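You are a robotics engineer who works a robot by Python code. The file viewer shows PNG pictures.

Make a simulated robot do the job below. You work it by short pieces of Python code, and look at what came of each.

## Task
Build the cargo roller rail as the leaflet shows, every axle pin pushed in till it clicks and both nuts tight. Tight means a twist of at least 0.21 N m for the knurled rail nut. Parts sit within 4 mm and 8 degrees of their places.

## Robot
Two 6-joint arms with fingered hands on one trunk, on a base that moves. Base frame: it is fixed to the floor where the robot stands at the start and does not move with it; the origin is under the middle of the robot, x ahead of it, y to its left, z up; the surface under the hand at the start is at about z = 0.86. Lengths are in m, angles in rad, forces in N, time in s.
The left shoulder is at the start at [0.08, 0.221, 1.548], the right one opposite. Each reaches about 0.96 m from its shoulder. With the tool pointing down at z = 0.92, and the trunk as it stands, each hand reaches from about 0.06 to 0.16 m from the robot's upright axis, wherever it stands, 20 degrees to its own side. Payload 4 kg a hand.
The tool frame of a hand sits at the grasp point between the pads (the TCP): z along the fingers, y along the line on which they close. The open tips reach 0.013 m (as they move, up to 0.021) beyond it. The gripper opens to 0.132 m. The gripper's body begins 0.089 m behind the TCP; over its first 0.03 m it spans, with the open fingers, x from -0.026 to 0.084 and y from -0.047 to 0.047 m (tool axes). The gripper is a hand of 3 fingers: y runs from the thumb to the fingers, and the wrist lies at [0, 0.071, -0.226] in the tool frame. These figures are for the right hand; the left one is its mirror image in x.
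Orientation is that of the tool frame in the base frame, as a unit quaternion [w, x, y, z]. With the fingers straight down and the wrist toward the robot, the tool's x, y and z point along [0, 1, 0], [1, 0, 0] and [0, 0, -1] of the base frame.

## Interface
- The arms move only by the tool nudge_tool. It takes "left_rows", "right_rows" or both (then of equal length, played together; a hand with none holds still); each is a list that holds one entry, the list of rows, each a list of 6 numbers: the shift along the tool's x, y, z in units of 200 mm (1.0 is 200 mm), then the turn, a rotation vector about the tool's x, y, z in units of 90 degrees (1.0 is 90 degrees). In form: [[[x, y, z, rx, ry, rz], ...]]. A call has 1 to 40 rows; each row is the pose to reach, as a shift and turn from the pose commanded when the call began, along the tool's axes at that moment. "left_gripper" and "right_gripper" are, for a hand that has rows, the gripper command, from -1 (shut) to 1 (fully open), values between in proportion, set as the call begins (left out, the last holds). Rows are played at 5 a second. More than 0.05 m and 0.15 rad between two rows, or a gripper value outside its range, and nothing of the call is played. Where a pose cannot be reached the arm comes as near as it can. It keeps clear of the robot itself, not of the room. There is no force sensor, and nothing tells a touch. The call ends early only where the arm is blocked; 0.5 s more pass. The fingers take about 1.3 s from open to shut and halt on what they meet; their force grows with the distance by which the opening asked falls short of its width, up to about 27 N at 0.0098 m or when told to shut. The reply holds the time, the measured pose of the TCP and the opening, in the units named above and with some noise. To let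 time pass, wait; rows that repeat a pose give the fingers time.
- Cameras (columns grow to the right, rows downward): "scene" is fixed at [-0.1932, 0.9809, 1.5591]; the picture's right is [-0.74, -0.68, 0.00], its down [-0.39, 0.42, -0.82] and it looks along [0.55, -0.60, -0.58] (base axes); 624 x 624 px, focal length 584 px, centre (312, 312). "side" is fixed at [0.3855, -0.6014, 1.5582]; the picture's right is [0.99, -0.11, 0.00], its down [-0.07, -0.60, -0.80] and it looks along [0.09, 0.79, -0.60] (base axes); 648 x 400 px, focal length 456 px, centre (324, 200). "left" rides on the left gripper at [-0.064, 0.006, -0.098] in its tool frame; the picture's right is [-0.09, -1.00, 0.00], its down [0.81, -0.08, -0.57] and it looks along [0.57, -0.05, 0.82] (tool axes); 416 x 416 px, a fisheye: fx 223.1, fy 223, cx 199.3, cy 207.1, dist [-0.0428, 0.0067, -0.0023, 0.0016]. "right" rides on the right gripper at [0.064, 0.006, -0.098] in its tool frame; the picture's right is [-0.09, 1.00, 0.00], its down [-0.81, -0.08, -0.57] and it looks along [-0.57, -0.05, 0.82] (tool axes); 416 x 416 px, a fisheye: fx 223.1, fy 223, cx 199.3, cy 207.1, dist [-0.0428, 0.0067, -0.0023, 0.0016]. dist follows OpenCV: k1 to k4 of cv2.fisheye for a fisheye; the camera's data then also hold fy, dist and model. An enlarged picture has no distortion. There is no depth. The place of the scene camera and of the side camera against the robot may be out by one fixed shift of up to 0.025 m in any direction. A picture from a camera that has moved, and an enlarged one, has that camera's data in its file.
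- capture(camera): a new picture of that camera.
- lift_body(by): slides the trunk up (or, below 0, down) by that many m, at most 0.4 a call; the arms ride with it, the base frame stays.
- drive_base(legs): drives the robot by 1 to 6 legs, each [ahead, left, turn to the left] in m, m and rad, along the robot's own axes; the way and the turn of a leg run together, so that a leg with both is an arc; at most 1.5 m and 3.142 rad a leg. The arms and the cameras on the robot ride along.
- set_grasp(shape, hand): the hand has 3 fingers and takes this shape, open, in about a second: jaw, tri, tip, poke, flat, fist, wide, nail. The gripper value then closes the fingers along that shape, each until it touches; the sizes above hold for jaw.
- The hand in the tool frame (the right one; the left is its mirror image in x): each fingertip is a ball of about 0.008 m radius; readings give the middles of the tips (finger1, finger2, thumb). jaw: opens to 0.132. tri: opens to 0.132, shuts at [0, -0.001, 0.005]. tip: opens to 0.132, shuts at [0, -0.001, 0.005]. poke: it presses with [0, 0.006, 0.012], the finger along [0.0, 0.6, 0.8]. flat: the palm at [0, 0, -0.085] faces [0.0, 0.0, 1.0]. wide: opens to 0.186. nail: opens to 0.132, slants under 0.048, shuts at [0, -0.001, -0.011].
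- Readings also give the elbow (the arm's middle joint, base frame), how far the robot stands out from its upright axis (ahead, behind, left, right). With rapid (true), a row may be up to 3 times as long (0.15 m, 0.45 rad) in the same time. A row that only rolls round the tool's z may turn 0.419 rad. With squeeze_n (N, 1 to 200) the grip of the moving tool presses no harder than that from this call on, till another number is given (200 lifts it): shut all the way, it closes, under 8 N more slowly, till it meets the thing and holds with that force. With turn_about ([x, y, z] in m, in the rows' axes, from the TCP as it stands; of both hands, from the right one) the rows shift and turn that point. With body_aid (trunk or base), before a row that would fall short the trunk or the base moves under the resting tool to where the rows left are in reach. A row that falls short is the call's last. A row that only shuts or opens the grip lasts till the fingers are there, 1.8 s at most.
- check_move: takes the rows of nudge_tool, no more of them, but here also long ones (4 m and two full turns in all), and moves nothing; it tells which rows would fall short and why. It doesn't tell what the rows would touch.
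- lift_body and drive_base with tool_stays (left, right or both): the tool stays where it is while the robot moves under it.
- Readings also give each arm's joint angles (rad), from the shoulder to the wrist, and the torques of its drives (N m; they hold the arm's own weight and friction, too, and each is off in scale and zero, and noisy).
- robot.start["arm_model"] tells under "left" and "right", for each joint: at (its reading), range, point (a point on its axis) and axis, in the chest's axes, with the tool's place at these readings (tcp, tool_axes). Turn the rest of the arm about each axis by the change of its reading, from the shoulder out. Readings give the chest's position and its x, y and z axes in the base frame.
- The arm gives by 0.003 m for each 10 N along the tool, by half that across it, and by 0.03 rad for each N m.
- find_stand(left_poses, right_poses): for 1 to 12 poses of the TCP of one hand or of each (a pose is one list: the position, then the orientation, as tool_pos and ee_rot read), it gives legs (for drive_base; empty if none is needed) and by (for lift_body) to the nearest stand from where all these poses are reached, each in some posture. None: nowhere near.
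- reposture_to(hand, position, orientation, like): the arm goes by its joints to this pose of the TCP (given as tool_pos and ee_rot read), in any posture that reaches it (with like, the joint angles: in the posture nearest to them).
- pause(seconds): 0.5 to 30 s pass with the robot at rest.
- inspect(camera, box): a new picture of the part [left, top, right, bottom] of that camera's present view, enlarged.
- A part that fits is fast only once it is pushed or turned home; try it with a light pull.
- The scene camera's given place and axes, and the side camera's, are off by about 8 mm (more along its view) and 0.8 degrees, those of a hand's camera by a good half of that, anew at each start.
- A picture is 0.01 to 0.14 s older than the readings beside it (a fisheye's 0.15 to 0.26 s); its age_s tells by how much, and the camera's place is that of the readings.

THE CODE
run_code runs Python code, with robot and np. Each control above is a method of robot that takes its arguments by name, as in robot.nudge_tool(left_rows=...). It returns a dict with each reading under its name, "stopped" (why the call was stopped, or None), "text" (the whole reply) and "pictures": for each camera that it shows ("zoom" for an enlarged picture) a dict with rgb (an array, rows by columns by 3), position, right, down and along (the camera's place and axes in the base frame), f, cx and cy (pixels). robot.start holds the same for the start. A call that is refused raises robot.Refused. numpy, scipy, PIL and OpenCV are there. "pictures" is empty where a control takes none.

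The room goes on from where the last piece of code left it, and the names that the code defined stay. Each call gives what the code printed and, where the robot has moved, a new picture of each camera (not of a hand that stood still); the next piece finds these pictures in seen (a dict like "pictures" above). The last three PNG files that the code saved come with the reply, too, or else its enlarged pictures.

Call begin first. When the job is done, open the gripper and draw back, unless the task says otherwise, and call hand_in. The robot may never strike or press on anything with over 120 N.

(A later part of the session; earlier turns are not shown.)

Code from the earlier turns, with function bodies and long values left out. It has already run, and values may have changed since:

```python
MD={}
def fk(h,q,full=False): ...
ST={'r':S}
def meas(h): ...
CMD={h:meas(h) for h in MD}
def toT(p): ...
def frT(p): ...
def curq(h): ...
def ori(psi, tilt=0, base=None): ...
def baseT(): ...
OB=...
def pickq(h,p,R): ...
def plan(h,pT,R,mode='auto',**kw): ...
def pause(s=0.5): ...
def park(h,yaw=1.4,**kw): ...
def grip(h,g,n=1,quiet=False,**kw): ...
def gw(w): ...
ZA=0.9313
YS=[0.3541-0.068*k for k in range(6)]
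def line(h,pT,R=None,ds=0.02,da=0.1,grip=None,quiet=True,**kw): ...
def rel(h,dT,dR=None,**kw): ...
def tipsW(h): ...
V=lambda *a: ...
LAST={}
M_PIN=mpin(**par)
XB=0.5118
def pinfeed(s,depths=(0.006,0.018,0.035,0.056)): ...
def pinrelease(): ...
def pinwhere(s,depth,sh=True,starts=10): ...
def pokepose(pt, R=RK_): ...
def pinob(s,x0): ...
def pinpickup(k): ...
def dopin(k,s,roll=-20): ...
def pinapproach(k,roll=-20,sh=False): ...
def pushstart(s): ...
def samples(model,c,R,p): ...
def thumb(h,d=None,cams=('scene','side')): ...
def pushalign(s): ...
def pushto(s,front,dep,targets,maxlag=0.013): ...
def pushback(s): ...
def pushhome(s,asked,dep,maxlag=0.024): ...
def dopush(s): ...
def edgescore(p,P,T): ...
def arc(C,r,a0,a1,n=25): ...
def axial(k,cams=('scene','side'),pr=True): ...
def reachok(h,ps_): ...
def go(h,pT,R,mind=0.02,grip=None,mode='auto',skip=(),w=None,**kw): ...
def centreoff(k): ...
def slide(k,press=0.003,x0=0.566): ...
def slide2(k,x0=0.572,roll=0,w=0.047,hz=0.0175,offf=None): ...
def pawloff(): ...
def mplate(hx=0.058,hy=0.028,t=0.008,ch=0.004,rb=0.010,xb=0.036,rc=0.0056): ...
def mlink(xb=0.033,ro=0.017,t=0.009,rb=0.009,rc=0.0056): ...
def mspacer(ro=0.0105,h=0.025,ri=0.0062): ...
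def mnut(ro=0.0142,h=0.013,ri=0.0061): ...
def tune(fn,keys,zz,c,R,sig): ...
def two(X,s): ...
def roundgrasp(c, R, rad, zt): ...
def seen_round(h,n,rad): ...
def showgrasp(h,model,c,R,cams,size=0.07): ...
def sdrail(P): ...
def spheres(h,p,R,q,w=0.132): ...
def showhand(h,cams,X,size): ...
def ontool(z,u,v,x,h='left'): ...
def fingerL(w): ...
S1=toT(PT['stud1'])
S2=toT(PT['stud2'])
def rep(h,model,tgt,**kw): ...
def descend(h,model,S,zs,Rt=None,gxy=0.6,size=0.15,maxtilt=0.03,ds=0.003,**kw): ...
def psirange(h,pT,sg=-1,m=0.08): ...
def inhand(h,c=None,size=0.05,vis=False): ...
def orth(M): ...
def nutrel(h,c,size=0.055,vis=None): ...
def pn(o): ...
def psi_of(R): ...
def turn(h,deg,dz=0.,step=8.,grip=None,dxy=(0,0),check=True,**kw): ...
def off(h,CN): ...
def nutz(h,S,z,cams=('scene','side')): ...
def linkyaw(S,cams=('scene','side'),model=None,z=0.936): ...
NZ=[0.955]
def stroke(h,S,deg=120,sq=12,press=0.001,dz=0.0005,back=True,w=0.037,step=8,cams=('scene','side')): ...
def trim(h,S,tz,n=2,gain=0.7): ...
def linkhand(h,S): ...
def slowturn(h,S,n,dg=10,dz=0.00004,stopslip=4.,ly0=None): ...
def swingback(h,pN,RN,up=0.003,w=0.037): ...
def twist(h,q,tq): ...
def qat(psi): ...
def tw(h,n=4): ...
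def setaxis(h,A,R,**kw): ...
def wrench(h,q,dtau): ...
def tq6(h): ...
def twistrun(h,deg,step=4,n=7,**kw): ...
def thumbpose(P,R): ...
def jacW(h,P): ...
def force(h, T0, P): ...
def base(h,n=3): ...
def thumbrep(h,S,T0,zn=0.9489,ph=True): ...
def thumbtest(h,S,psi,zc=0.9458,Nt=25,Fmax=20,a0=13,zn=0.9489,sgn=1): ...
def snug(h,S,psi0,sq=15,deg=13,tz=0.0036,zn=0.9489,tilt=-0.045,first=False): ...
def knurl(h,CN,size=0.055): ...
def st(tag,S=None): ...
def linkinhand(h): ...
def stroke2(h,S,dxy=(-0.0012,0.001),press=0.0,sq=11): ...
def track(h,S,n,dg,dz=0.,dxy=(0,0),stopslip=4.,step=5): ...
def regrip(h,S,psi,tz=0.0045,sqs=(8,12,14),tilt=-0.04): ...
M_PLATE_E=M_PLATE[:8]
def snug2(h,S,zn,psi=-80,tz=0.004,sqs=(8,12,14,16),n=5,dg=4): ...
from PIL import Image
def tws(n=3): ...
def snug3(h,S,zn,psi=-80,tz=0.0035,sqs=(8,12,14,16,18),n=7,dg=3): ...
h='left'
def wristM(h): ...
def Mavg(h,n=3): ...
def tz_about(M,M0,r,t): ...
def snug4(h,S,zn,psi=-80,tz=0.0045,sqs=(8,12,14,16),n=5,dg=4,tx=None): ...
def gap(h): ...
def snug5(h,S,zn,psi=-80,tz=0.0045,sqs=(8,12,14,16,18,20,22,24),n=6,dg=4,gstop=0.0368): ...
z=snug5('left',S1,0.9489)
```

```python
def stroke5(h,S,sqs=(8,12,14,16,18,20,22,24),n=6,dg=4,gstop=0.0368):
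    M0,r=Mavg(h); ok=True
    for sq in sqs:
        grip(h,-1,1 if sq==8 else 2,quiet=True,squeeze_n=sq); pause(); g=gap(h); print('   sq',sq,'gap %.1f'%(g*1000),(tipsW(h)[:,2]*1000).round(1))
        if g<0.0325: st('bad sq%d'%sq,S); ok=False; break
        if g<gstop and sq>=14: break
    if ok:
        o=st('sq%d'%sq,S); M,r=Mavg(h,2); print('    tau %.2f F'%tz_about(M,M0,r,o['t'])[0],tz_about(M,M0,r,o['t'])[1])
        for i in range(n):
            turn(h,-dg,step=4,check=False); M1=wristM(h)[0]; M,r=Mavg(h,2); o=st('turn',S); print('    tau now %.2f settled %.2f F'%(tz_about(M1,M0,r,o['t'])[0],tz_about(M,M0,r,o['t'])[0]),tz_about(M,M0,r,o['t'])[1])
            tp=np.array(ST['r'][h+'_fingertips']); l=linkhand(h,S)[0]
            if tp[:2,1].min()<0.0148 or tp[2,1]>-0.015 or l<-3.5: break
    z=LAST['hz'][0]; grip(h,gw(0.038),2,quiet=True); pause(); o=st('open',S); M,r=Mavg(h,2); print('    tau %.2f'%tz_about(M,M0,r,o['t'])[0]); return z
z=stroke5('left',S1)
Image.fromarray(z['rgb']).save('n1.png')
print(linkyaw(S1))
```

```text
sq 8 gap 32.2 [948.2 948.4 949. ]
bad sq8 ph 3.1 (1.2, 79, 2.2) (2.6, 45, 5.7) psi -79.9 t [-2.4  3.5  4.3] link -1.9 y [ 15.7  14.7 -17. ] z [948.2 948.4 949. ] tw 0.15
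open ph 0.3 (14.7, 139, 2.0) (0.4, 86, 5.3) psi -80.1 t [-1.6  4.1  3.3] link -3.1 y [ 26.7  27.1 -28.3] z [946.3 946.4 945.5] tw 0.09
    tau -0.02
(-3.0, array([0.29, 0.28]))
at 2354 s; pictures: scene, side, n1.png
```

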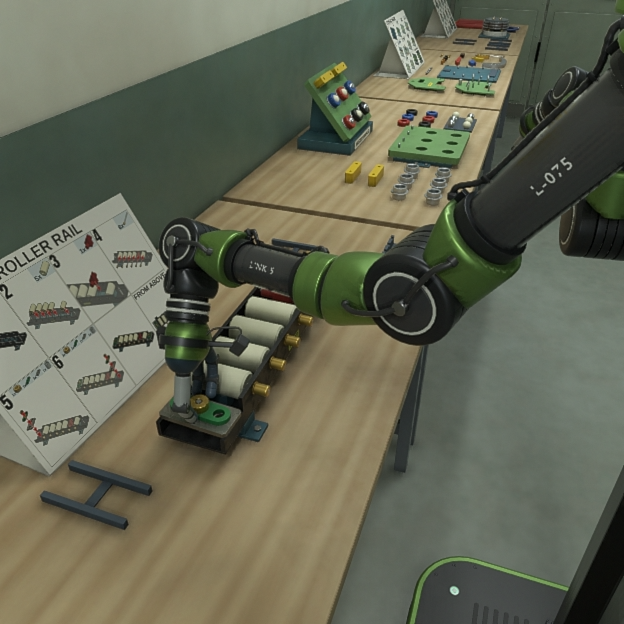

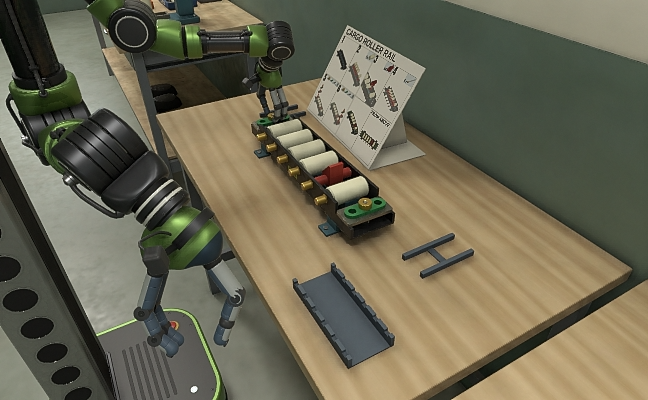

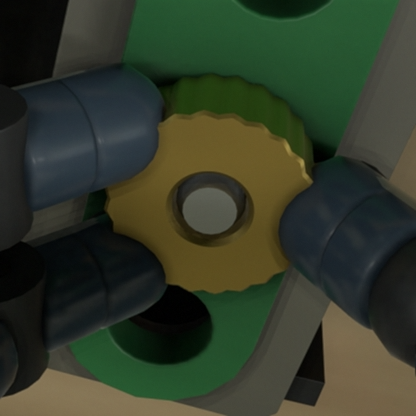

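```python
h='left'; S=S1; NZ[0]=0.9489
rel(h,[0,0,0.003],check=False)
print('plate',linkyaw(S1,model=M_PLATE_E,z=0.927))
trim(h,S,0.0065,n=3); trim(h,S,0.0045,n=3,gain=0.6); a=st('open',S); M0,r=Mavg(h)
for sq in (4,6,9,12,15,18,21):
    grip(h,-1,4 if sq==4 else 2,quiet=True,squeeze_n=sq); pause(); g=gap(h); print('   sq',sq,'gap %.1f'%(g*1000),(np.array(ST['r'][h+'_fingertips'])[:,1]*1000).round(1),(tipsW(h)[:,2]*1000).round(1))
    if g<0.0368: break
o=st('sq%d'%sq,S); M,r=Mavg(h,2); print('    tau %.2f F'%tz_about(M,M0,r,o['t'])[0],tz_about(M,M0,r,o['t'])[1])
Image.fromarray(LAST['hz'][0]['rgb']).save('n1.png')
```

```text
plate (-2.7, array([0.78, 0.21]))
  trim 0 [-0.1  0.2  0.3] tips [0.9477 0.9478 0.9469]
  trim 3 [-0.1  0.4  0.2] tips [0.9463 0.9464 0.9455]
open ph 0.3 (14.8, 139, 2.0) (0.5, 98, 5.7) psi -80.0 t [-1.3  3.7  4.3] link -3.0 y [ 26.7  27.1 -28.3] z [946.3 946.4 945.5] tw 0.10
   sq 4 gap 39.7 [ 20.2  18.6 -20.3] [944.2 944.9 944.9]
   sq 6 gap 38.8 [ 18.6  18.3 -20.3] [944.6 944.7 944.8]
   sq 9 gap 38.8 [ 18.6  18.3 -20.3] [944.7 944.8 944.9]
   sq 12 gap 33.8 [ 16.9  16.3 -17.2] [945.1 945.5 945.7]
sq12 ph 0.1 (14.2, 81, 2.1) (0.7, 46, 5.9) psi -80.0 t [-1.9  3.9  4.5] link -3.0 y [ 16.9  16.3 -17.2] z [945.1 945.5 945.7] tw 0.12
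    tau 0.05 F [-0.6 -0.1]
at 2367 s; pictures: scene, left, side, n1.png
```

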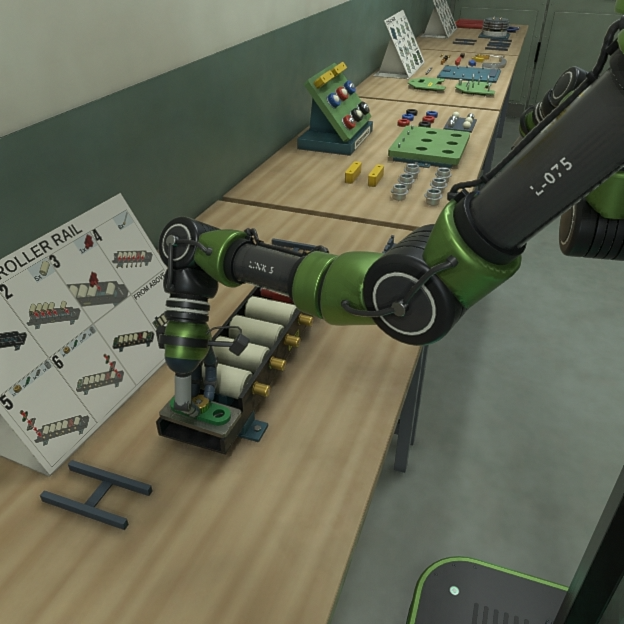

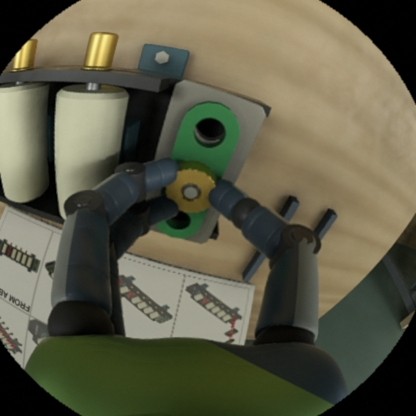

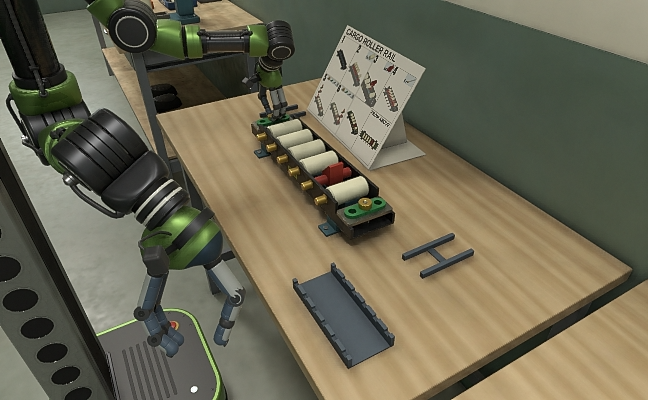

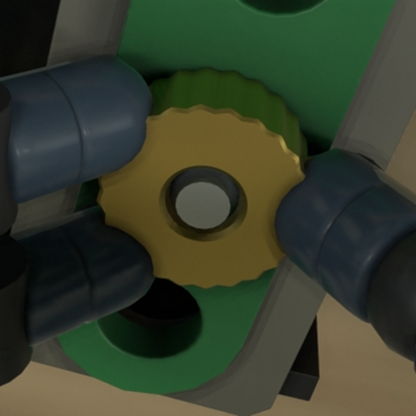

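```python
for i in range(5):
    turn(h,-3,dz=0.0003 if i<2 else 0.,step=4,check=False); M1=wristM(h)[0]; M,r=Mavg(h,2); o=st('turn',S); print('    tau now %.2f settled %.2f F'%(tz_about(M1,M0,r,o['t'])[0],tz_about(M,M0,r,o['t'])[0]),tz_about(M,M0,r,o['t'])[1])
    tp=np.array(ST['r'][h+'_fingertips']); l=linkhand(h,S)[0]
    if tp[:2,1].min()<0.0145 or tp[2,1]>-0.015 or l<-4.8: break
Image.fromarray(LAST['hz'][0]['rgb']).save('n1.png')
```

```text
turn ph 0.1 (13.9, 82, 2.1) (0.7, 50, 5.7) psi -82.7 t [-1.9  3.9  4.7] link -3.2 y [ 16.9  15.1 -17.2] z [945.2 946.1 945.8] tw 0.27
    tau now 0.14 settled 0.14 F [ 0.6 -0.6]
turn ph 14.8 (13.7, 86, 1.8) (0.8, 48, 5.2) psi -85.6 t [-1.9  4.   5.1] link -3.1 y [ 17.5  14.3 -17.2] z [945.3 945.1 946.1] tw 0.26
    tau now 0.19 settled 0.14 F [-2.  -0.6]
at 2370 s; pictures: scene, left, side, n1.png
```

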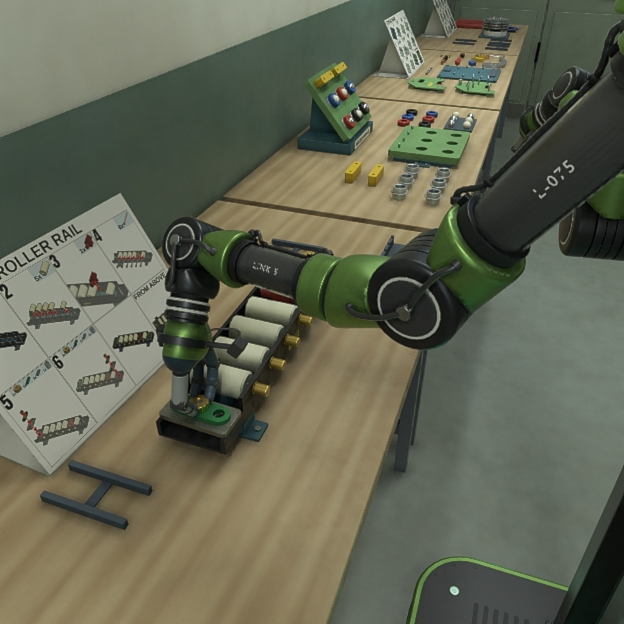

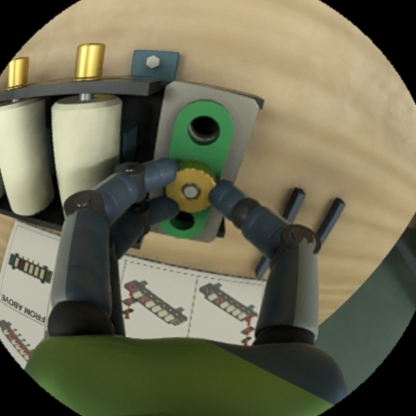

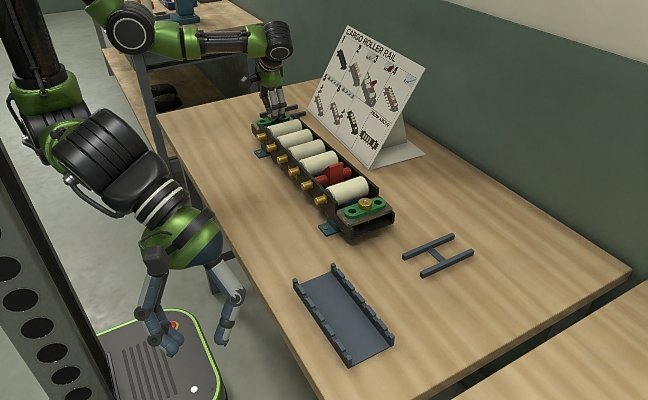

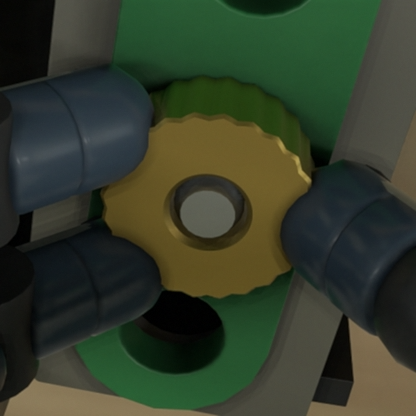

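```python
def rep(tag):
    M1=wristM(h)[0]; M,r=Mavg(h,2); o=st(tag,S); print('    tau now %.2f settled %.2f F'%(tz_about(M1,M0,r,o['t'])[0],tz_about(M,M0,r,o['t'])[0]),tz_about(M,M0,r,o['t'])[1])
    tp=np.array(ST['r'][h+'_fingertips']); l=linkhand(h,S)[0]
    return not(tp[:2,1].min()<0.012 or tp[2,1]>-0.0145 or l<-4.8 or tipsW(h)[:,2].max()>0.9482)
ok=True
for sq in (14,16,18):
    grip(h,-1,2,quiet=True,squeeze_n=sq); ok=rep('sq%d'%sq)
    if not ok: break
if ok:
    for i in range(3):
        turn(h,-3,step=4,check=False); ok=rep('turn')
        if not ok: break
print(ok)
Image.fromarray(LAST['hz'][0]['rgb']).save('n1.png')
if not ok:
    grip(h,gw(0.038),2,quiet=True); rep('open')
```

```text
sq14 ph 0.0 (13.6, 84, 2.1) (0.8, 48, 5.8) psi -85.6 t [-1.9  4.   5.2] link -3.1 y [ 17.5  14.3 -17.2] z [945.3 945.1 946.1] tw 0.26
    tau now 0.15 settled 0.15 F [-2.1 -0.6]
sq16 ph 0.1 (13.6, 84, 1.7) (0.8, 50, 4.9) psi -85.6 t [-1.9  3.9  5. ] link -3.1 y [ 17.4  14.4 -17.2] z [946.3 946.2 946.1] tw 0.26
    tau now 0.16 settled 0.16 F [-2.  -0.8]
sq18 ph 0.2 (13.7, 83, 1.9) (0.8, 47, 5.5) psi -85.6 t [-1.9  3.9  5.1] link -3.1 y [ 17.4  14.4 -17.2] z [946.2 946.2 946. ] tw 0.26
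    tau now 0.16 settled 0.16 F [-2.1 -0.9]
turn ph 14.8 (13.5, 86, 2.0) (0.8, 41, 6.4) psi -88.7 t [-2.8  3.8  4.4] link -3.1 y [ 17.4  14.4 -17.2] z [947.7 947.6 947.4] tw 0.20
    tau now 0.19 settled 0.11 F [-3.  -0.5]
turn ph 1.3 (13.2, 89, 1.4) (0.7, 38, 6.0) psi -91.7 t [-3.1  3.7  4.7] link -3.0 y [ 18.   13.8 -17.2] z [947.7 948.2 948.2] tw 0.30
    tau now 0.23 settled 0.17 F [-4.8 -0. ]
False
open ph 0.4 (15.0, 139, 1.6) (0.6, 110, 5.4) psi -92.0 t [-1.3  3.9  4.9] link -3.0 y [ 27.   26.7 -27.5] z [946.9 946.8 946.4] tw 0.06
    tau now -0.07 settled -0.03 F [-0.4  0. ]
at 2380 s; pictures: scene, left, side, n1.png
```

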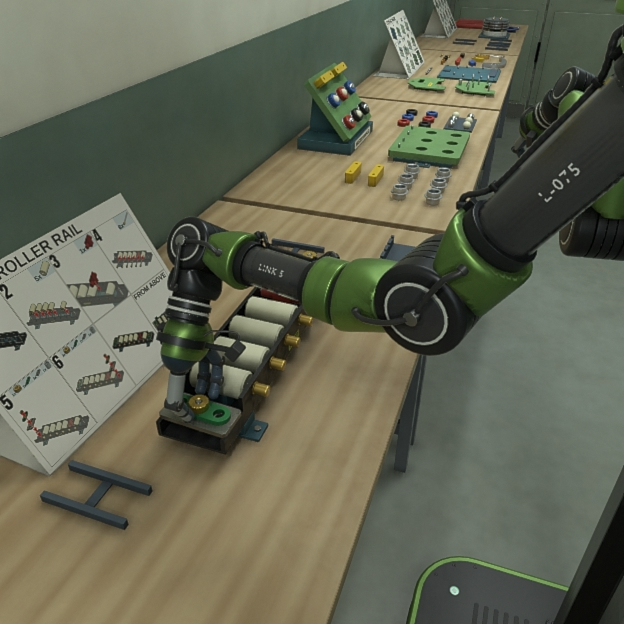

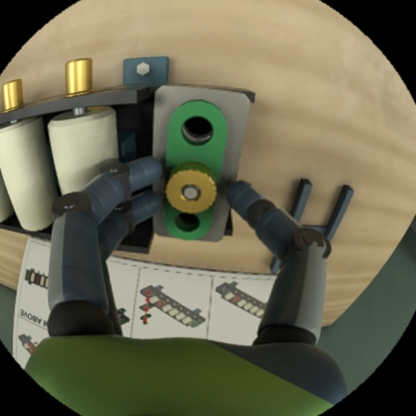

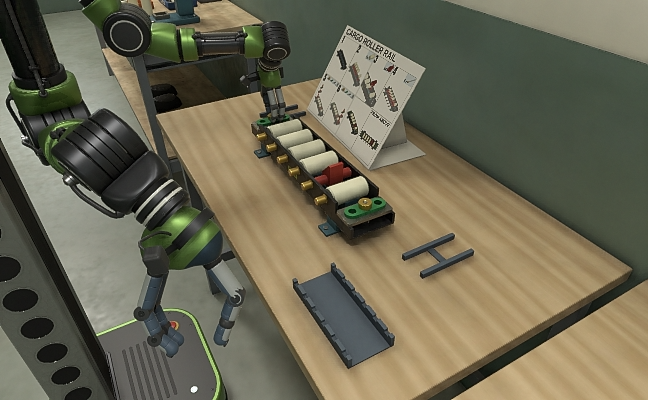

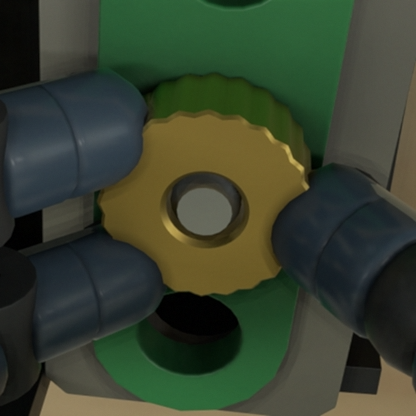

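```python
rel(h,[0,0,0.003],check=False); turn(h,-80-psi_of(CMD[h][1]),step=8)
trim(h,S,0.0065,n=3); trim(h,S,0.0045,n=3,gain=0.6); a=st('open',S); M0,r=Mavg(h)
for sq in (4,7):
    rr=grip(h,-1,4 if sq==4 else 2,quiet=True,squeeze_n=sq); pause(); g=gap(h); print('   sq',sq,'gap %.1f'%(g*1000),np.round(np.array(ST['r'][h+'_fingertips'])*1000,1).tolist(),(tipsW(h)[:,2]*1000).round(1),ST['r'][h+'_grip_width'])
print(rr['text'][:1500])
```

```text
  trim 1 [-0.7 -0.2 -0.2] tips [0.948  0.948  0.9475]
  trim 3 [ 0.1  0.1 -0.3] tips [0.9468 0.9468 0.9463]
open ph 0.2 (14.7, 139, 1.9) (0.3, 98, 5.2) psi -80.2 t [-1.   4.   4.8] link -3.1 y [ 27.   26.7 -27.5] z [946.8 946.8 946.3] tw 0.12
   sq 4 gap 38.8 [[-12.1, 19.4, 4.7], [12.0, 18.6, 5.1], [0.0, -19.8, 4.0]] [947.3 946.9 946.4] 0.0229
   sq 7 gap 38.8 [[-12.1, 19.4, 4.7], [12.0, 18.6, 5.1], [0.0, -19.8, 4.0]] [947.3 946.9 946.4] 0.0224
clock: 2390.9
left_tool_pos: [0.3537, 0.6232, 0.9512]
left_ee_rot: [0.019, 0.958, 0.285, 0.006]
left_grip_width: 0.0224
left_shape: jaw
left_fingertips: [[-0.0121, 0.0194, 0.0047], [0.012, 0.0186, 0.0051], [0.0, -0.0198, 0.004]]
left_joint angles: [-0.269, 0.464, 0.0, 1.038, -0.602, -1.775, -1.173]
left_joint torques: [1.08, 18.09, 1.68, 7.88, -1.05, -0.41, -0.09]
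left_elbow: [0.0514, 0.5222, 1.2446]
right_tool_pos: [0.2635, -0.2623, 1.0969]
right_ee_rot: [-0.154, -0.676, 0.694, -0.194]
right_grip_width: 0.038
right_shape: jaw
right_fingertips: [[0.0118, 0.0268, 0.0049], [-0.0124, 0.0271, 0.0053], [-0.0008, -0.0281, 0.0037]]
right_joint angles: [1.421, -0.208, 0.0, 2.204, 0.417, -1.206, 1.984]
right_joint torques: [0.54, 6.42, 1.58, 8.45, 0.18, 0.3, 0.11]
right_elbow: [0.0046, 0.1243, 1.185]
left joints allow a turn about the tool's z of: [1.745, -0.698]
trunk travel left (down, up): [-0.813, 0.027]
robot x, y, heading: [-0.1397, 0.2629, 0.412]
stands out: [0.654, 0.29, 0.308, 0.666]
chest position: [-0.1322, 0.2614, 1.5612]
chest axes: [[0.9177, 0.3972, -0.0019], [-0.3972, 0.9177, 0.0008], [0.0021, 0.0, 1.0]]
at 2391 s; pictures: scene, left, side, 6740_zoom.png, 6742_zoom.png, 6744_zoom.png
```

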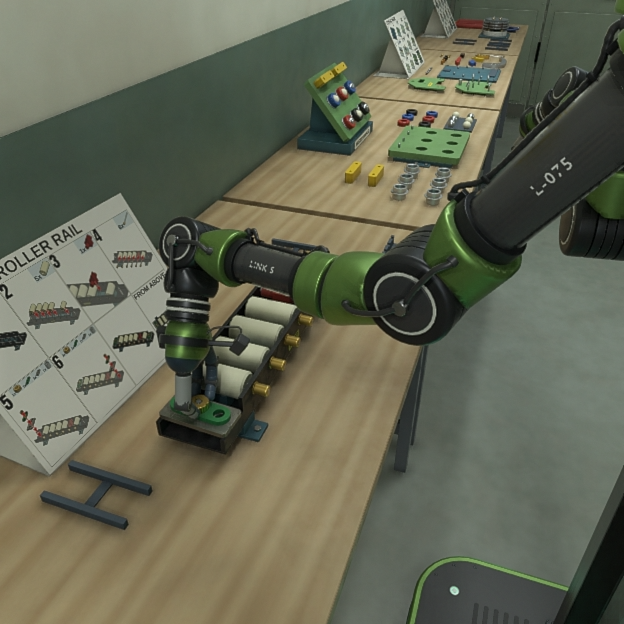

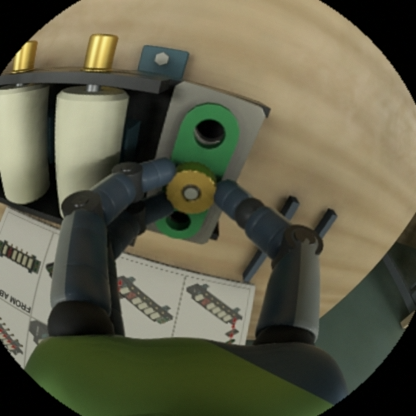

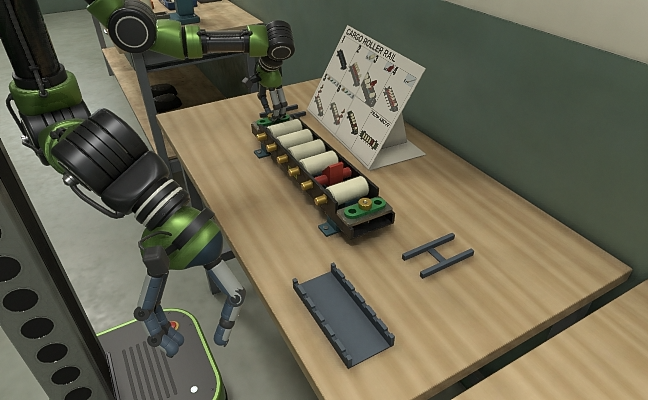

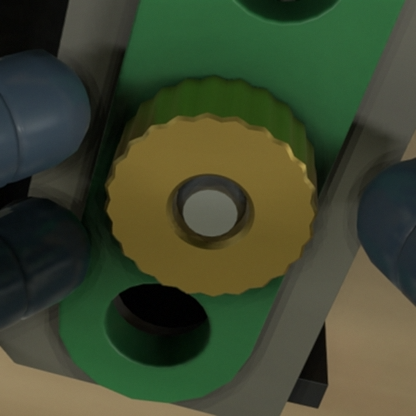

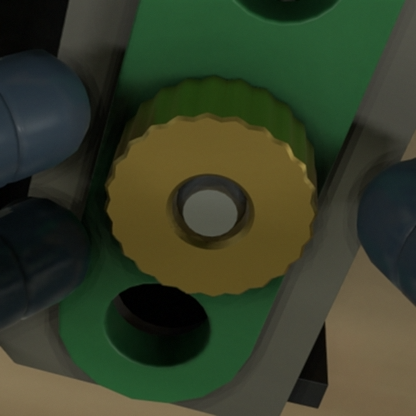

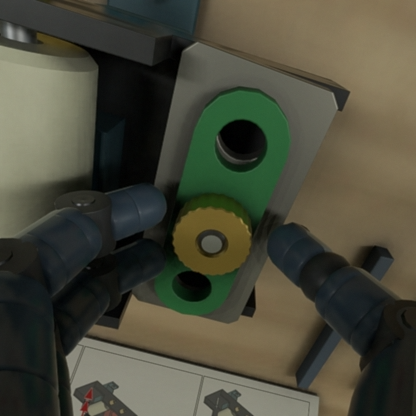

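```python
for sq in (9,11,13,15,17,19,21,24,27):
    rr=grip(h,-1,2,quiet=True,squeeze_n=sq); pause(); g=gap(h); w=ST['r'][h+'_grip_width']; print('   sq',sq,'w %.1f'%(w*1000),np.round(np.array(ST['r'][h+'_fingertips'])[:,1:]*1000,1).tolist(),(tipsW(h)[:,2]*1000).round(1),'tcp z %.1f'%(meas(h)[0][2]*1000))
    if w<0.0165 or tipsW(h)[:,2].max()>0.9483: break
rep('sq')
Image.fromarray(LAST['hz'][0]['rgb']).save('n1.png')
```

```text
sq 9 w 22.1 [[19.4, 4.7], [17.5, 5.1], [-20.3, 3.4]] [947.2 946.7 946.9] tcp z 951.1
   sq 11 w 22.1 [[19.4, 4.7], [17.5, 5.1], [-18.5, 3.5]] [947.1 946.6 946.8] tcp z 951.0
   sq 13 w 22.5 [[19.4, 4.7], [17.5, 5.1], [-18.8, 3.5]] [946.8 946.3 946.5] tcp z 950.7
   sq 15 w 22.2 [[19.4, 4.7], [17.5, 5.1], [-18.8, 3.5]] [946.9 946.4 946.6] tcp z 950.8
   sq 17 w 22.3 [[18.2, 5.1], [17.5, 5.1], [-18.8, 3.5]] [946.3 946.3 946.5] tcp z 950.7
   sq 19 w 22.3 [[18.2, 5.1], [17.5, 5.1], [-18.8, 3.5]] [946.3 946.3 946.5] tcp z 950.7
   sq 21 w 22.2 [[18.2, 5.1], [17.5, 5.1], [-18.8, 3.5]] [946.2 946.2 946.4] tcp z 950.6
   sq 24 w 22.2 [[18.2, 5.1], [17.5, 5.1], [-18.5, 3.0]] [946.2 946.2 946.9] tcp z 950.6
   sq 27 w 22.1 [[18.2, 5.1], [17.5, 5.1], [-18.5, 3.0]] [946.2 946.2 946.9] tcp z 950.6
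sq ph 0.6 (14.2, 84, 2.0) (0.6, 47, 5.7) psi -80.1 t [-1.   4.   4.1] link -2.9 y [ 18.2  17.5 -18.5] z [946.2 946.2 946.9] tw 0.17
    tau now 0.07 settled 0.08 F [-1.1 -3.7]
at 2402 s; pictures: scene, side, n1.png
```

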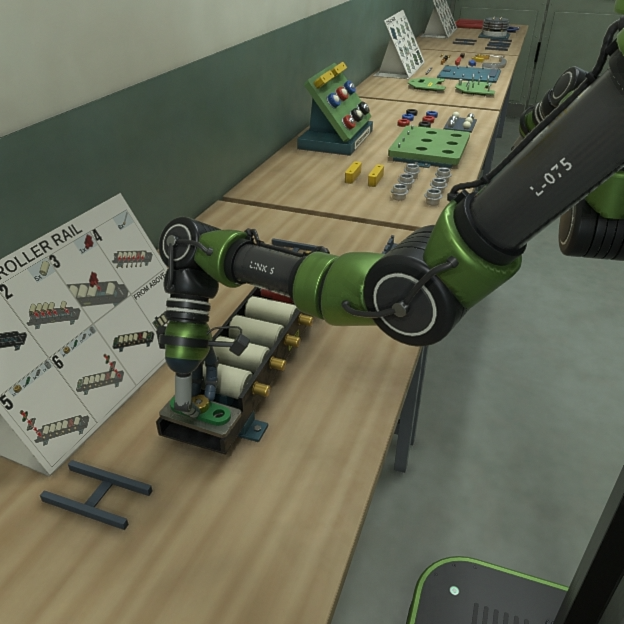

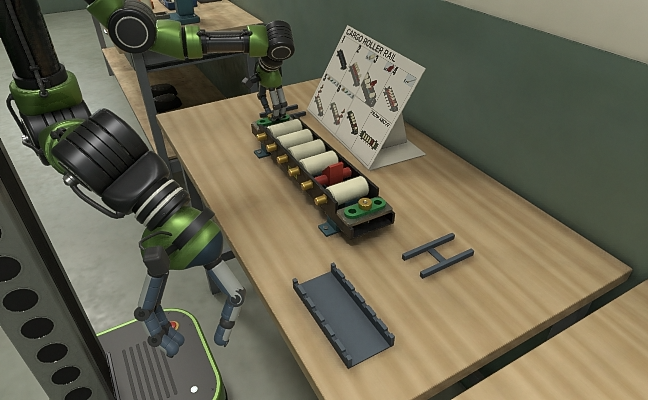

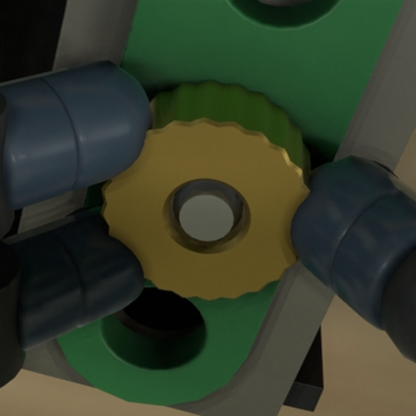

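```python
for i in range(6):
    zt=tipsW(h)[:,2].mean(); dz=float(np.clip(0.9463-zt,-0.0006,0.0003))
    turn(h,-3,dz=dz,step=4,check=False); ok=rep('turn'); print('    w',ST['r'][h+'_grip_width'])
    tp=np.array(ST['r'][h+'_fingertips'])
    if not ok or tp[:2,1].min()<0.0138: break
Image.fromarray(LAST['hz'][0]['rgb']).save('n1.png')
if not ok:
    grip(h,gw(0.038),2,quiet=True); rep('open')
```

```text
turn ph 0.3 (14.0, 85, 1.7) (0.7, 48, 5.2) psi -82.5 t [-0.7  3.9  4.6] link -3.0 y [ 18.2  17.8 -18.5] z [946.2 946.3 946.9] tw 0.27
    tau now 0.30 settled 0.19 F [-1.3 -1.9]
    w 0.0221
turn ph 14.9 (13.8, 85, 2.3) (0.5, 52, 6.3) psi -85.3 t [-1.   3.9  4.1] link -3.0 y [ 18.2  17.8 -19.6] z [946.1 946.3 947.3] tw 0.42
    tau now 0.43 settled 0.32 F [-0.5 -1.6]
    w 0.0221
turn ph 14.8 (13.3, 88, 1.7) (0.5, 57, 5.5) psi -88.5 t [-1.1  3.9  4.4] link -3.0 y [ 18.6  17.8 -19.6] z [945.6 946.3 947.3] tw 0.44
    tau now 0.41 settled 0.33 F [-2.  -1.3]
    w 0.0221
turn ph 0.3 (13.5, 94, 1.5) (0.8, 47, 5.2) psi -92.0 t [-2.7  3.8  4.1] link -2.9 y [ 19.3  15.9 -19.6] z [945.8 946.5 946.6] tw 0.24
    tau now 0.16 settled 0.11 F [-4.3 -2.4]
    w 0.0226
turn ph 14.9 (13.6, 98, 1.2) (0.6, 43, 6.0) psi -94.8 t [-2.8  3.6  4.4] link -3.0 y [ 19.3  15.9 -19.6] z [946.5 947.3 947.4] tw 0.24
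    tau now 0.16 settled 0.13 F [-4.7 -2. ]
    w 0.0225
turn ph 15.0 (13.7, 100, 1.0) (0.3, 45, 5.4) psi -97.5 t [-3.3  3.5  4.4] link -3.1 y [ 19.3  15.  -19.6] z [946.2 946.5 947.1] tw 0.29
    tau now 0.25 settled 0.18 F [-4.6 -1.8]
    w 0.0222
at 2412 s; pictures: scene, left, side, n1.png
```

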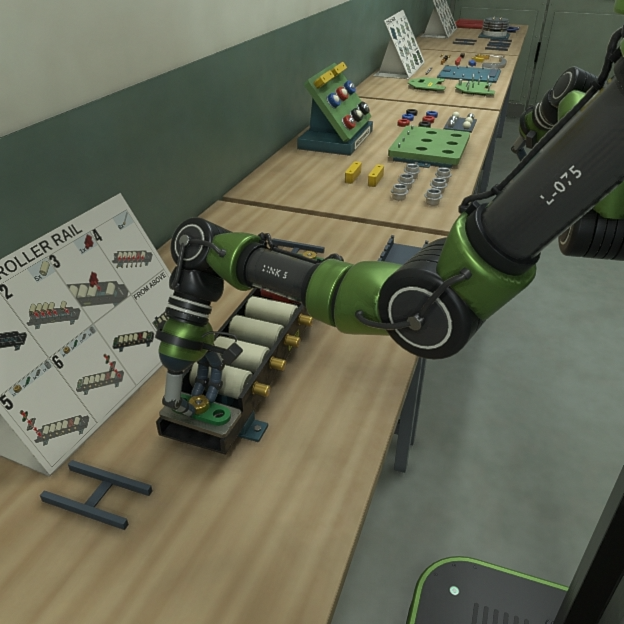

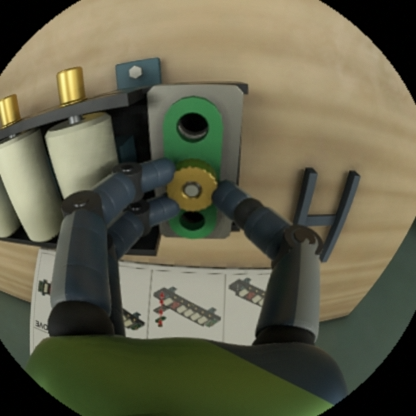

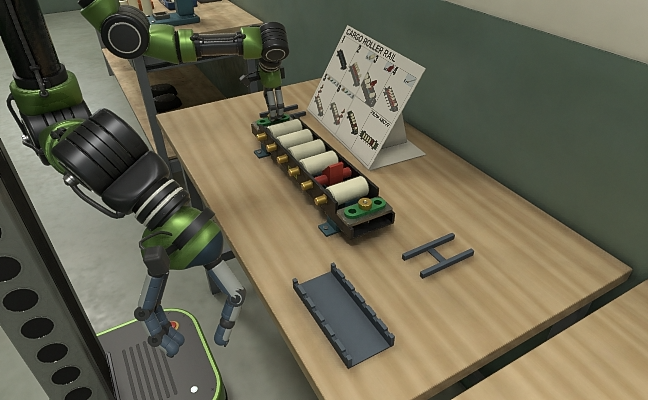

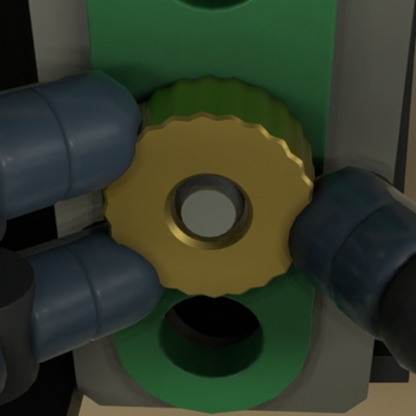

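```python
grip(h,gw(0.040),2,quiet=True,squeeze_n=8); rep('open')
rel(h,[0,0,0.02],ds=0.005,check=False); pause(); st('up',S1)
print(np.round(np.array(ST['r'][h+'_fingertips'])*1000,1))
rel(h,[0,0,0.04],ds=0.01,check=False)
line(h,[S1[0]-0.03,S1[1]+0.01,1.07],ori(-125),da=0.12)
line(h,[0.46,0.49,1.12],ori(-150),da=0.12)
r=park('left')
for S_ in (S1,S2):
    print('link',linkyaw(S_),'plate',linkyaw(S_,model=M_PLATE_E,z=0.927))
```

```text
open ph 0.5 (0.1, 139, 1.4) (0.5, 103, 5.8) psi -97.7 t [-0.9  4.4  3.4] link -2.9 y [ 27.9  28.1 -28.6] z [945.2 945.1 944.6] tw 0.05
    tau now -0.07 settled -0.05 F [-0.4 -0. ]
up ph 0.2 (14.8, 139, 1.7) (0.4, 123, 6.3) psi -97.7 t [-0.   3.3 21.9] link -3.0 y [ 27.9  28.1 -28.6] z [963.9 963.8 963.3] tw 0.05
[[-11.8  27.9   5.7]
 [ 12.3  28.1   5.8]
 [ -1.  -28.6   4.5]]
left at [0.1155 0.9374 1.1034] err mm [-4.5  2.8  2.1] rot [ 0.    -0.003 -0.003] w 0.0413
link (-3.1, array([0.57, 0.47])) plate (-2.7, array([0.87, 0.21]))
link (-1.5, array([0.49, 0.51])) plate (-1.0, array([0.25, 0.8 ]))
at 2425 s; pictures: scene, left, side, 6868_zoom.png, 6870_zoom.png, 6872_zoom.png
```

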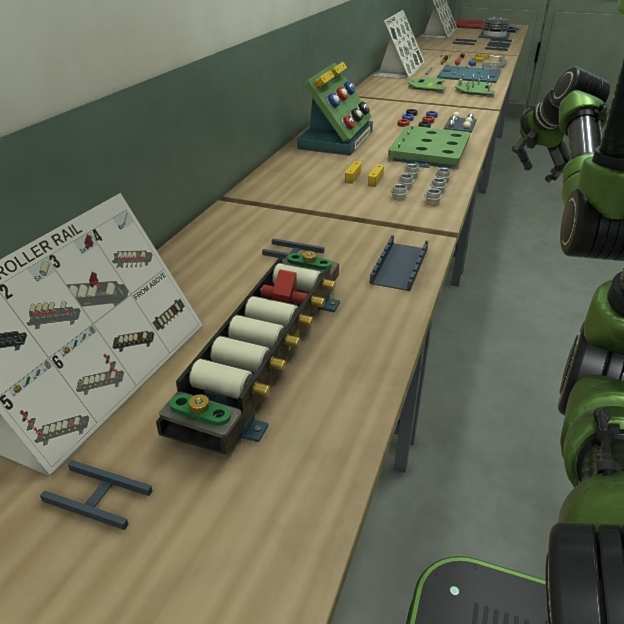

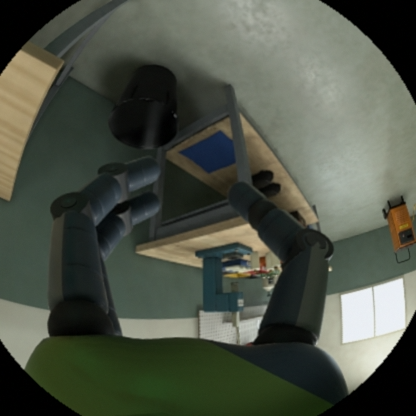

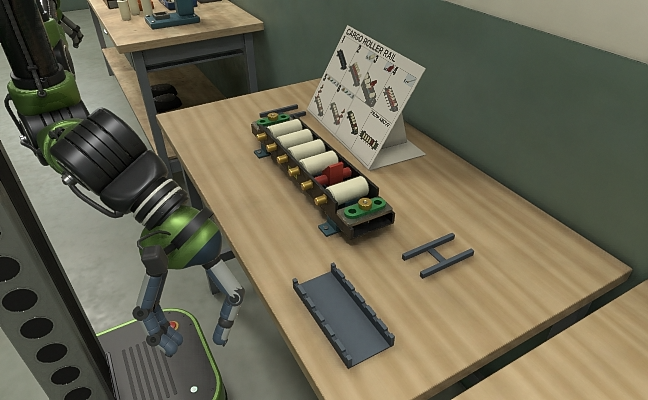

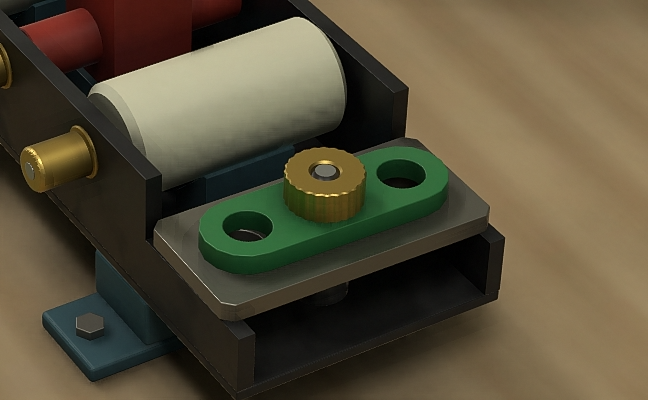

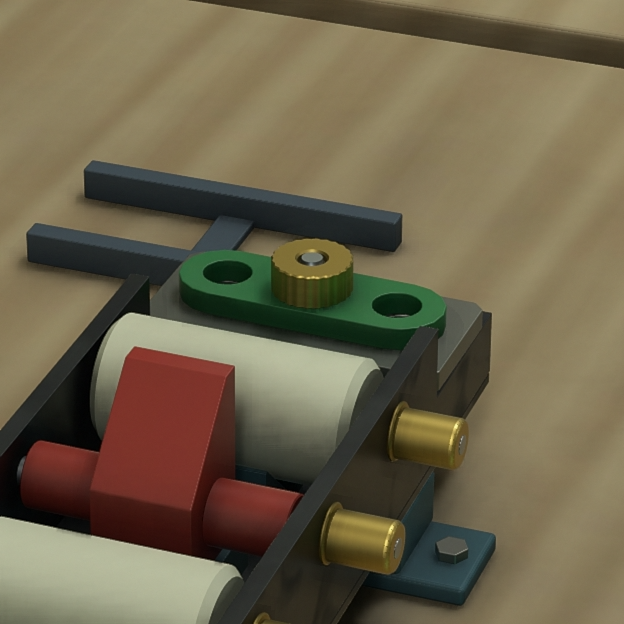

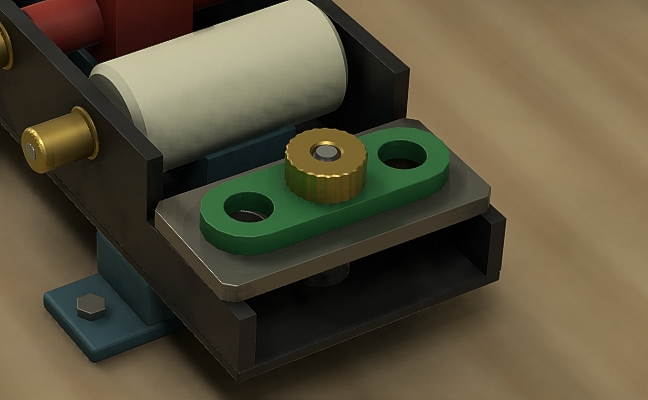

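```python
import types
fs=[(v.__code__.co_filename,k) for k,v in list(globals().items()) if isinstance(v,types.FunctionType) and v.__code__.co_filename.startswith('code')]
fs.sort(key=lambda a:int(a[0][4:]) if a[0][4:].isdigit() else 0)
print(fs)
print('XB',XB,'ZA',ZA,'YS',YS)
```

```text
[('code7', 'ray'), ('code7', 'proj'), ('code7', 'onz'), ('code7', 'tri'), ('code9', 'q2R'), ('code9', 'R2q'), ('code9', 'rv'), ('code9', 'logR'), ('code9', 'rod'), ('code9', 'fk'), ('code9', 'ik'), ('code10', 'meas'), ('code10', 'sync'), ('code10', 'upd'), ('code10', 'interp'), ('code10', 'torows'), ('code10', 'path'), ('code10', 'toT'), ('code10', 'frT'), ('code10', 'curq'), ('code10', 'chest'), ('code10', 'simpath'), ('code11', 'ikall'), ('code12', 'fkW'), ('code12', 'ikW'), ('code12', 'jposes'), ('code12', 'ori'), ('code14', 'baseT'), ('code14', 'drive'), ('code14', 'lift'), ('code15', 'zoom'), ('code15', 'tag'), ('code15', 'cor'), ('code15', 'cap'), ('code15', 'BA'), ('code16', 'aim'), ('code16', 'rect'), ('code16', 'top'), ('code16', 'gam'), ('code16', 'show'), ('code16', 'grid'), ('code16', 'f'), ('code17', 'findc'), ('code17', 'survey'), ('code19', 'sdbox'), ('code19', 'cyl'), ('code19', 'clear'), ('code19', 'pickq'), ('code19', 'plan'), ('code23', 'pause'), ('code23', 'locate'), ('code27', 'panel'), ('code29', 'gq'), ('code31', 'play'), ('code31', 'park'), ('code31', 'fn'), ('code34', 'shape'), ('code34', 'grip'), ('code34', 'handview'), ('code36', 'gw'), ('code37', 'test'), ('code37', 'Rz'), ('code37', 'rollpick'), ('code40', 'servo'), ('code40', 'line'), ('code40', 'rel'), ('code41', 'circ'), ('code41', 'cylpts'), ('code41', 'draw'), ('code41', 'tipsW'), ('code41', 'tippts'), ('code41', 'rollgrasp'), ('code41', 'rollapproach'), ('code42', 'close'), ('code42', 'heldW'), ('code42',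 'showroll'), ('code43', 'prep'), ('code43', 'refine'), ('code43', 'over'), ('code43', 'V'), ('code43', 'frame_x'), ('code43', 'minrot'), ('code43', 'measroll'), ('code43', 'rollpose'), ('code43', '_samples'), ('code44', 'rollto'), ('code45', 'release'), ('code45', 'checkslot'), ('code46', 'trunk'), ('code47', 'rollpickup'), ('code57', 'prism'), ('code58', 'mpawl'), ('code59', 'sethold'), ('code59', 'objW'), ('code59', 'toolfor'), ('code59', 'measobj'), ('code60', 'vmeas'), ('code60', 'showlast'), ('code60', 'vmove'), ('code60', 'vservo'), ('code63', 'mpin'), ('code63', 'Rx'), ('code64', 'sco'), ('code66', 'pinpose'), ('code66', 'pinfront'), ('code67', 'mpart'), ('code67', 'pinfeed'), ('code68', 'pinrelease'), ('code68', 'pinwhere'), ('code72', 'pokepose'), ('code73', 'pinpickup'), ('code73', 'pinob'), ('code73', 'dopin'), ('code74', 'pinapproach'), ('code77', 'pushstart'), ('code78', 'samples'), ('code78', 'thumb'), ('code78', 'pushalign'), ('code79', 'pushto'), ('code81', 'pushback'), ('code82', 'pushhome'), ('code83', 'dopush'), ('code85', 'edgescore'), ('code85', 'arc'), ('code85', 'axial'), ('code87', 'go'), ('code87', 'reachok'), ('code87', 'centreoff'), ('code87', 'slide'), ('code89', 'slide2'), ('code90', 'pawloff'), ('code92', 'mplate'), ('code92', 'mlink'), ('code92', 'mspacer'), ('code92', 'mnut'), ('code92', 'tune'), ('code92', 'two'), ('code93', 'roundgrasp'), ('code93', 'seen_round'), ('code93', 'showgrasp'), ('code100', 'spheres'), ('code100', 'sdrail'), ('code100', 'showhand'), ('code101', 'ontool'), ('code102', 'fingerL'), ('code111', 'descend'), ('code123', 'psirange'), ('code130', 'inhand'), ('code131', 'orth'), ('code131', 'nutrel'), ('code131', 'pn'), ('code131', 'psi_of'), ('code131', 'turn'), ('code132', 'off'), ('code133', 'nutz'), ('code133', 'linkyaw'),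 ('code133', 'stroke'), ('code135', 'trim'), ('code139', 'linkhand'), ('code139', 'slowturn'), ('code140', 'swingback'), ('code144', 'twist'), ('code144', 'qat'), ('code144', 'tw'), ('code146', 'setaxis'), ('code147', 'wrench'), ('code147', 'tq6'), ('code147', 'twistrun'), ('code149', 'thumbpose'), ('code150', 'jacW'), ('code150', 'force'), ('code150', 'base'), ('code150', 'thumbrep'), ('code156', 'thumbtest'), ('code158', 'snug'), ('code159', 'knurl'), ('code159', 'st'), ('code173', 'linkinhand'), ('code180', 'stroke2'), ('code182', 'track'), ('code183', 'regrip'), ('code187', 'snug2'), ('code198', 'tws'), ('code199', 'snug3'), ('code201', 'wristM'), ('code201', 'Mavg'), ('code201', 'tz_about'), ('code201', 'snug4'), ('code202', 'gap'), ('code202', 'snug5'), ('code203', 'stroke5'), ('code206', 'rep')]
XB 0.5118 ZA 0.9313 YS [0.3541, 0.2861, 0.21810000000000002, 0.1501, 0.0821, 0.014100000000000001]
at 2425 s; pictures: none, as the robot has not moved
```

```python
print(M_PIN); print(OB); print(baseT())
```

```text
[('cyl', array([-0.12,  0.  ,  0.  ]), array([-0.003,  0.   ,  0.   ]), 0.00475, 45), ('cyl', array([-0.144,  0.   ,  0.   ]), array([-0.126,  0.   ,  0.   ]), 0.008749999999999999, 12), ('circ', array([-0.124,  0.   ,  0.   ]), array([1., 0., 0.]), 0.008549999999999999, 2, 24), ('circ', array([0., 0., 0.]), array([1., 0., 0.]), 0.003, 2, 16), ('circ', array([-0.146,  0.   ,  0.   ]), array([-1.,  0.,  0.]), 0.007549999999999999, 1, 24)]
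{'table': <function <lambda> at 0x7f6268893420>, 'wall': <function <lambda> at 0x7f6268893100>, 'leaf': <function <lambda> at 0x7f62688931a0>, 'rail': <function sdrail at 0x7f62688f20c0>, 'rack': <function <lambda> at 0x7f62688b0040>, 'next': <function <lambda> at 0x7f6268890ae0>, 'next2': <function <lambda> at 0x7f6268890860>, 'pawl': <function <lambda> at 0x7f62688f3e20>, 'pin0': <function pinob.<locals>.<lambda> at 0x7f62688f1ee0>, 'pin1': <function pinob.<locals>.<lambda> at 0x7f626847bb00>, 'pin2': <function pinob.<locals>.<lambda> at 0x7f62688b1d00>, 'pin3': <function pinob.<locals>.<lambda> at 0x7f62688b3880>, 'pin4': <function pinob.<locals>.<lambda> at 0x7f62688b3f60>, 'pin5': <function pinob.<locals>.<lambda> at 0x7f62688b0c20>, 'stud1': <function cyl.<locals>.f at 0x7f62688b1ee0>, 'stud2': <function cyl.<locals>.f at 0x7f62688f2de0>, 'rest1': <function <lambda> at 0x7f626847b560>, 'plate1': <function <lambda> at 0x7f626842cb80>, 'link1': <function <lambda> at 0x7f626842f9c0>, 'nut1': <function cyl.<locals>.f at 0x7f62688558a0>, 'rest2': <function <lambda> at 0x7f6268890cc0>, 'plate2': <function <lambda> at 0x7f6268479760>, 'link2': <function <lambda> at 0x7f626847aac0>, 'nut2': <function cyl.<locals>.f at 0x7f626848e3e0>}
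[-0.0238  0.2968  0.0037]
at 2425 s; pictures: none, as the robot has not moved
```

```python
for hh in ('left','right'):
  for psi in (90,-90):
    for tilt in (50,60,70):
        out=[]
        for s in range(6):
            R=ori(psi,tilt); p=frT([0.4965,YS[s],ZA])-R@V(0,0,0.0045)
            q=pickq(hh,p,R)
            if q is None: out.append(None)
            else:
                rng=MD[hh]['rng']; out.append(round(float(np.minimum(q-rng[:,0],rng[:,1]-q).min()),2))
        print(hh,psi,tilt,out)
```

```text
left 90 50 [0.92, 0.99, 1.1, 0.92, 0.53, 0.0]
left 90 60 [0.9, 0.98, 1.09, 0.1, 0.16, 0.51]
left 90 70 [0.89, 0.36, 0.07, 0.53, 0.58, None]
left -90 50 [0.56, 0.45, 0.4, 0.4, None, None]
left -90 60 [0.59, 0.48, 0.42, 0.43, None, None]
left -90 70 [0.58, 0.48, 0.42, None, None, None]
right 90 50 [0.4, 0.47, 0.58, 0.73, 0.92, 0.88]
right 90 60 [0.43, 0.49, 0.61, 0.77, 0.89, 0.86]
right 90 70 [0.43, 0.49, 0.6, 0.77, 0.9, 0.87]
right -90 50 [1.08, 0.98, 0.91, 0.88, 0.9, 0.79]
right -90 60 [1.07, 0.96, 0.89, 0.86, 0.88, 0.83]
right -90 70 [1.08, 0.49, 0.9, 0.87, 0.88, 0.83]
at 2425 s; pictures: none, as the robot has not moved
```

```python
h='right'
RP=ori(-90,70)
def pp(s,back=0.): return toT(frT([0.4962-back,YS[s],ZA])-RP@V(0,0.0012,0.0045))
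grip(h,gw(0.036),2,quiet=True,squeeze_n=8)
tgt=pp(5,0.07)+[0,0,0.03]
for m in ('auto','joint'):
    ps_,c=plan(h,tgt,RP,m); print(m,c, None if ps_ is None else len(ps_))
```

```text
auto {'d': (0.06, 'pin5', 15, 0), 'e': 0.0, 'marg': 0.33, 'jump': 0.19, 'q': array([ 0.69, -0.39,  1.59,  1.37, -1.34, -0.1 ])} 16
joint {'d': (0.049, 'rack', 13, 1), 'e': 0.0, 'marg': 0.4, 'jump': 0.15, 'q': array([ 0.69, -0.39,  1.59,  1.37, -1.34, -0.1 ])} 18
at 2426 s; pictures: scene, side
```

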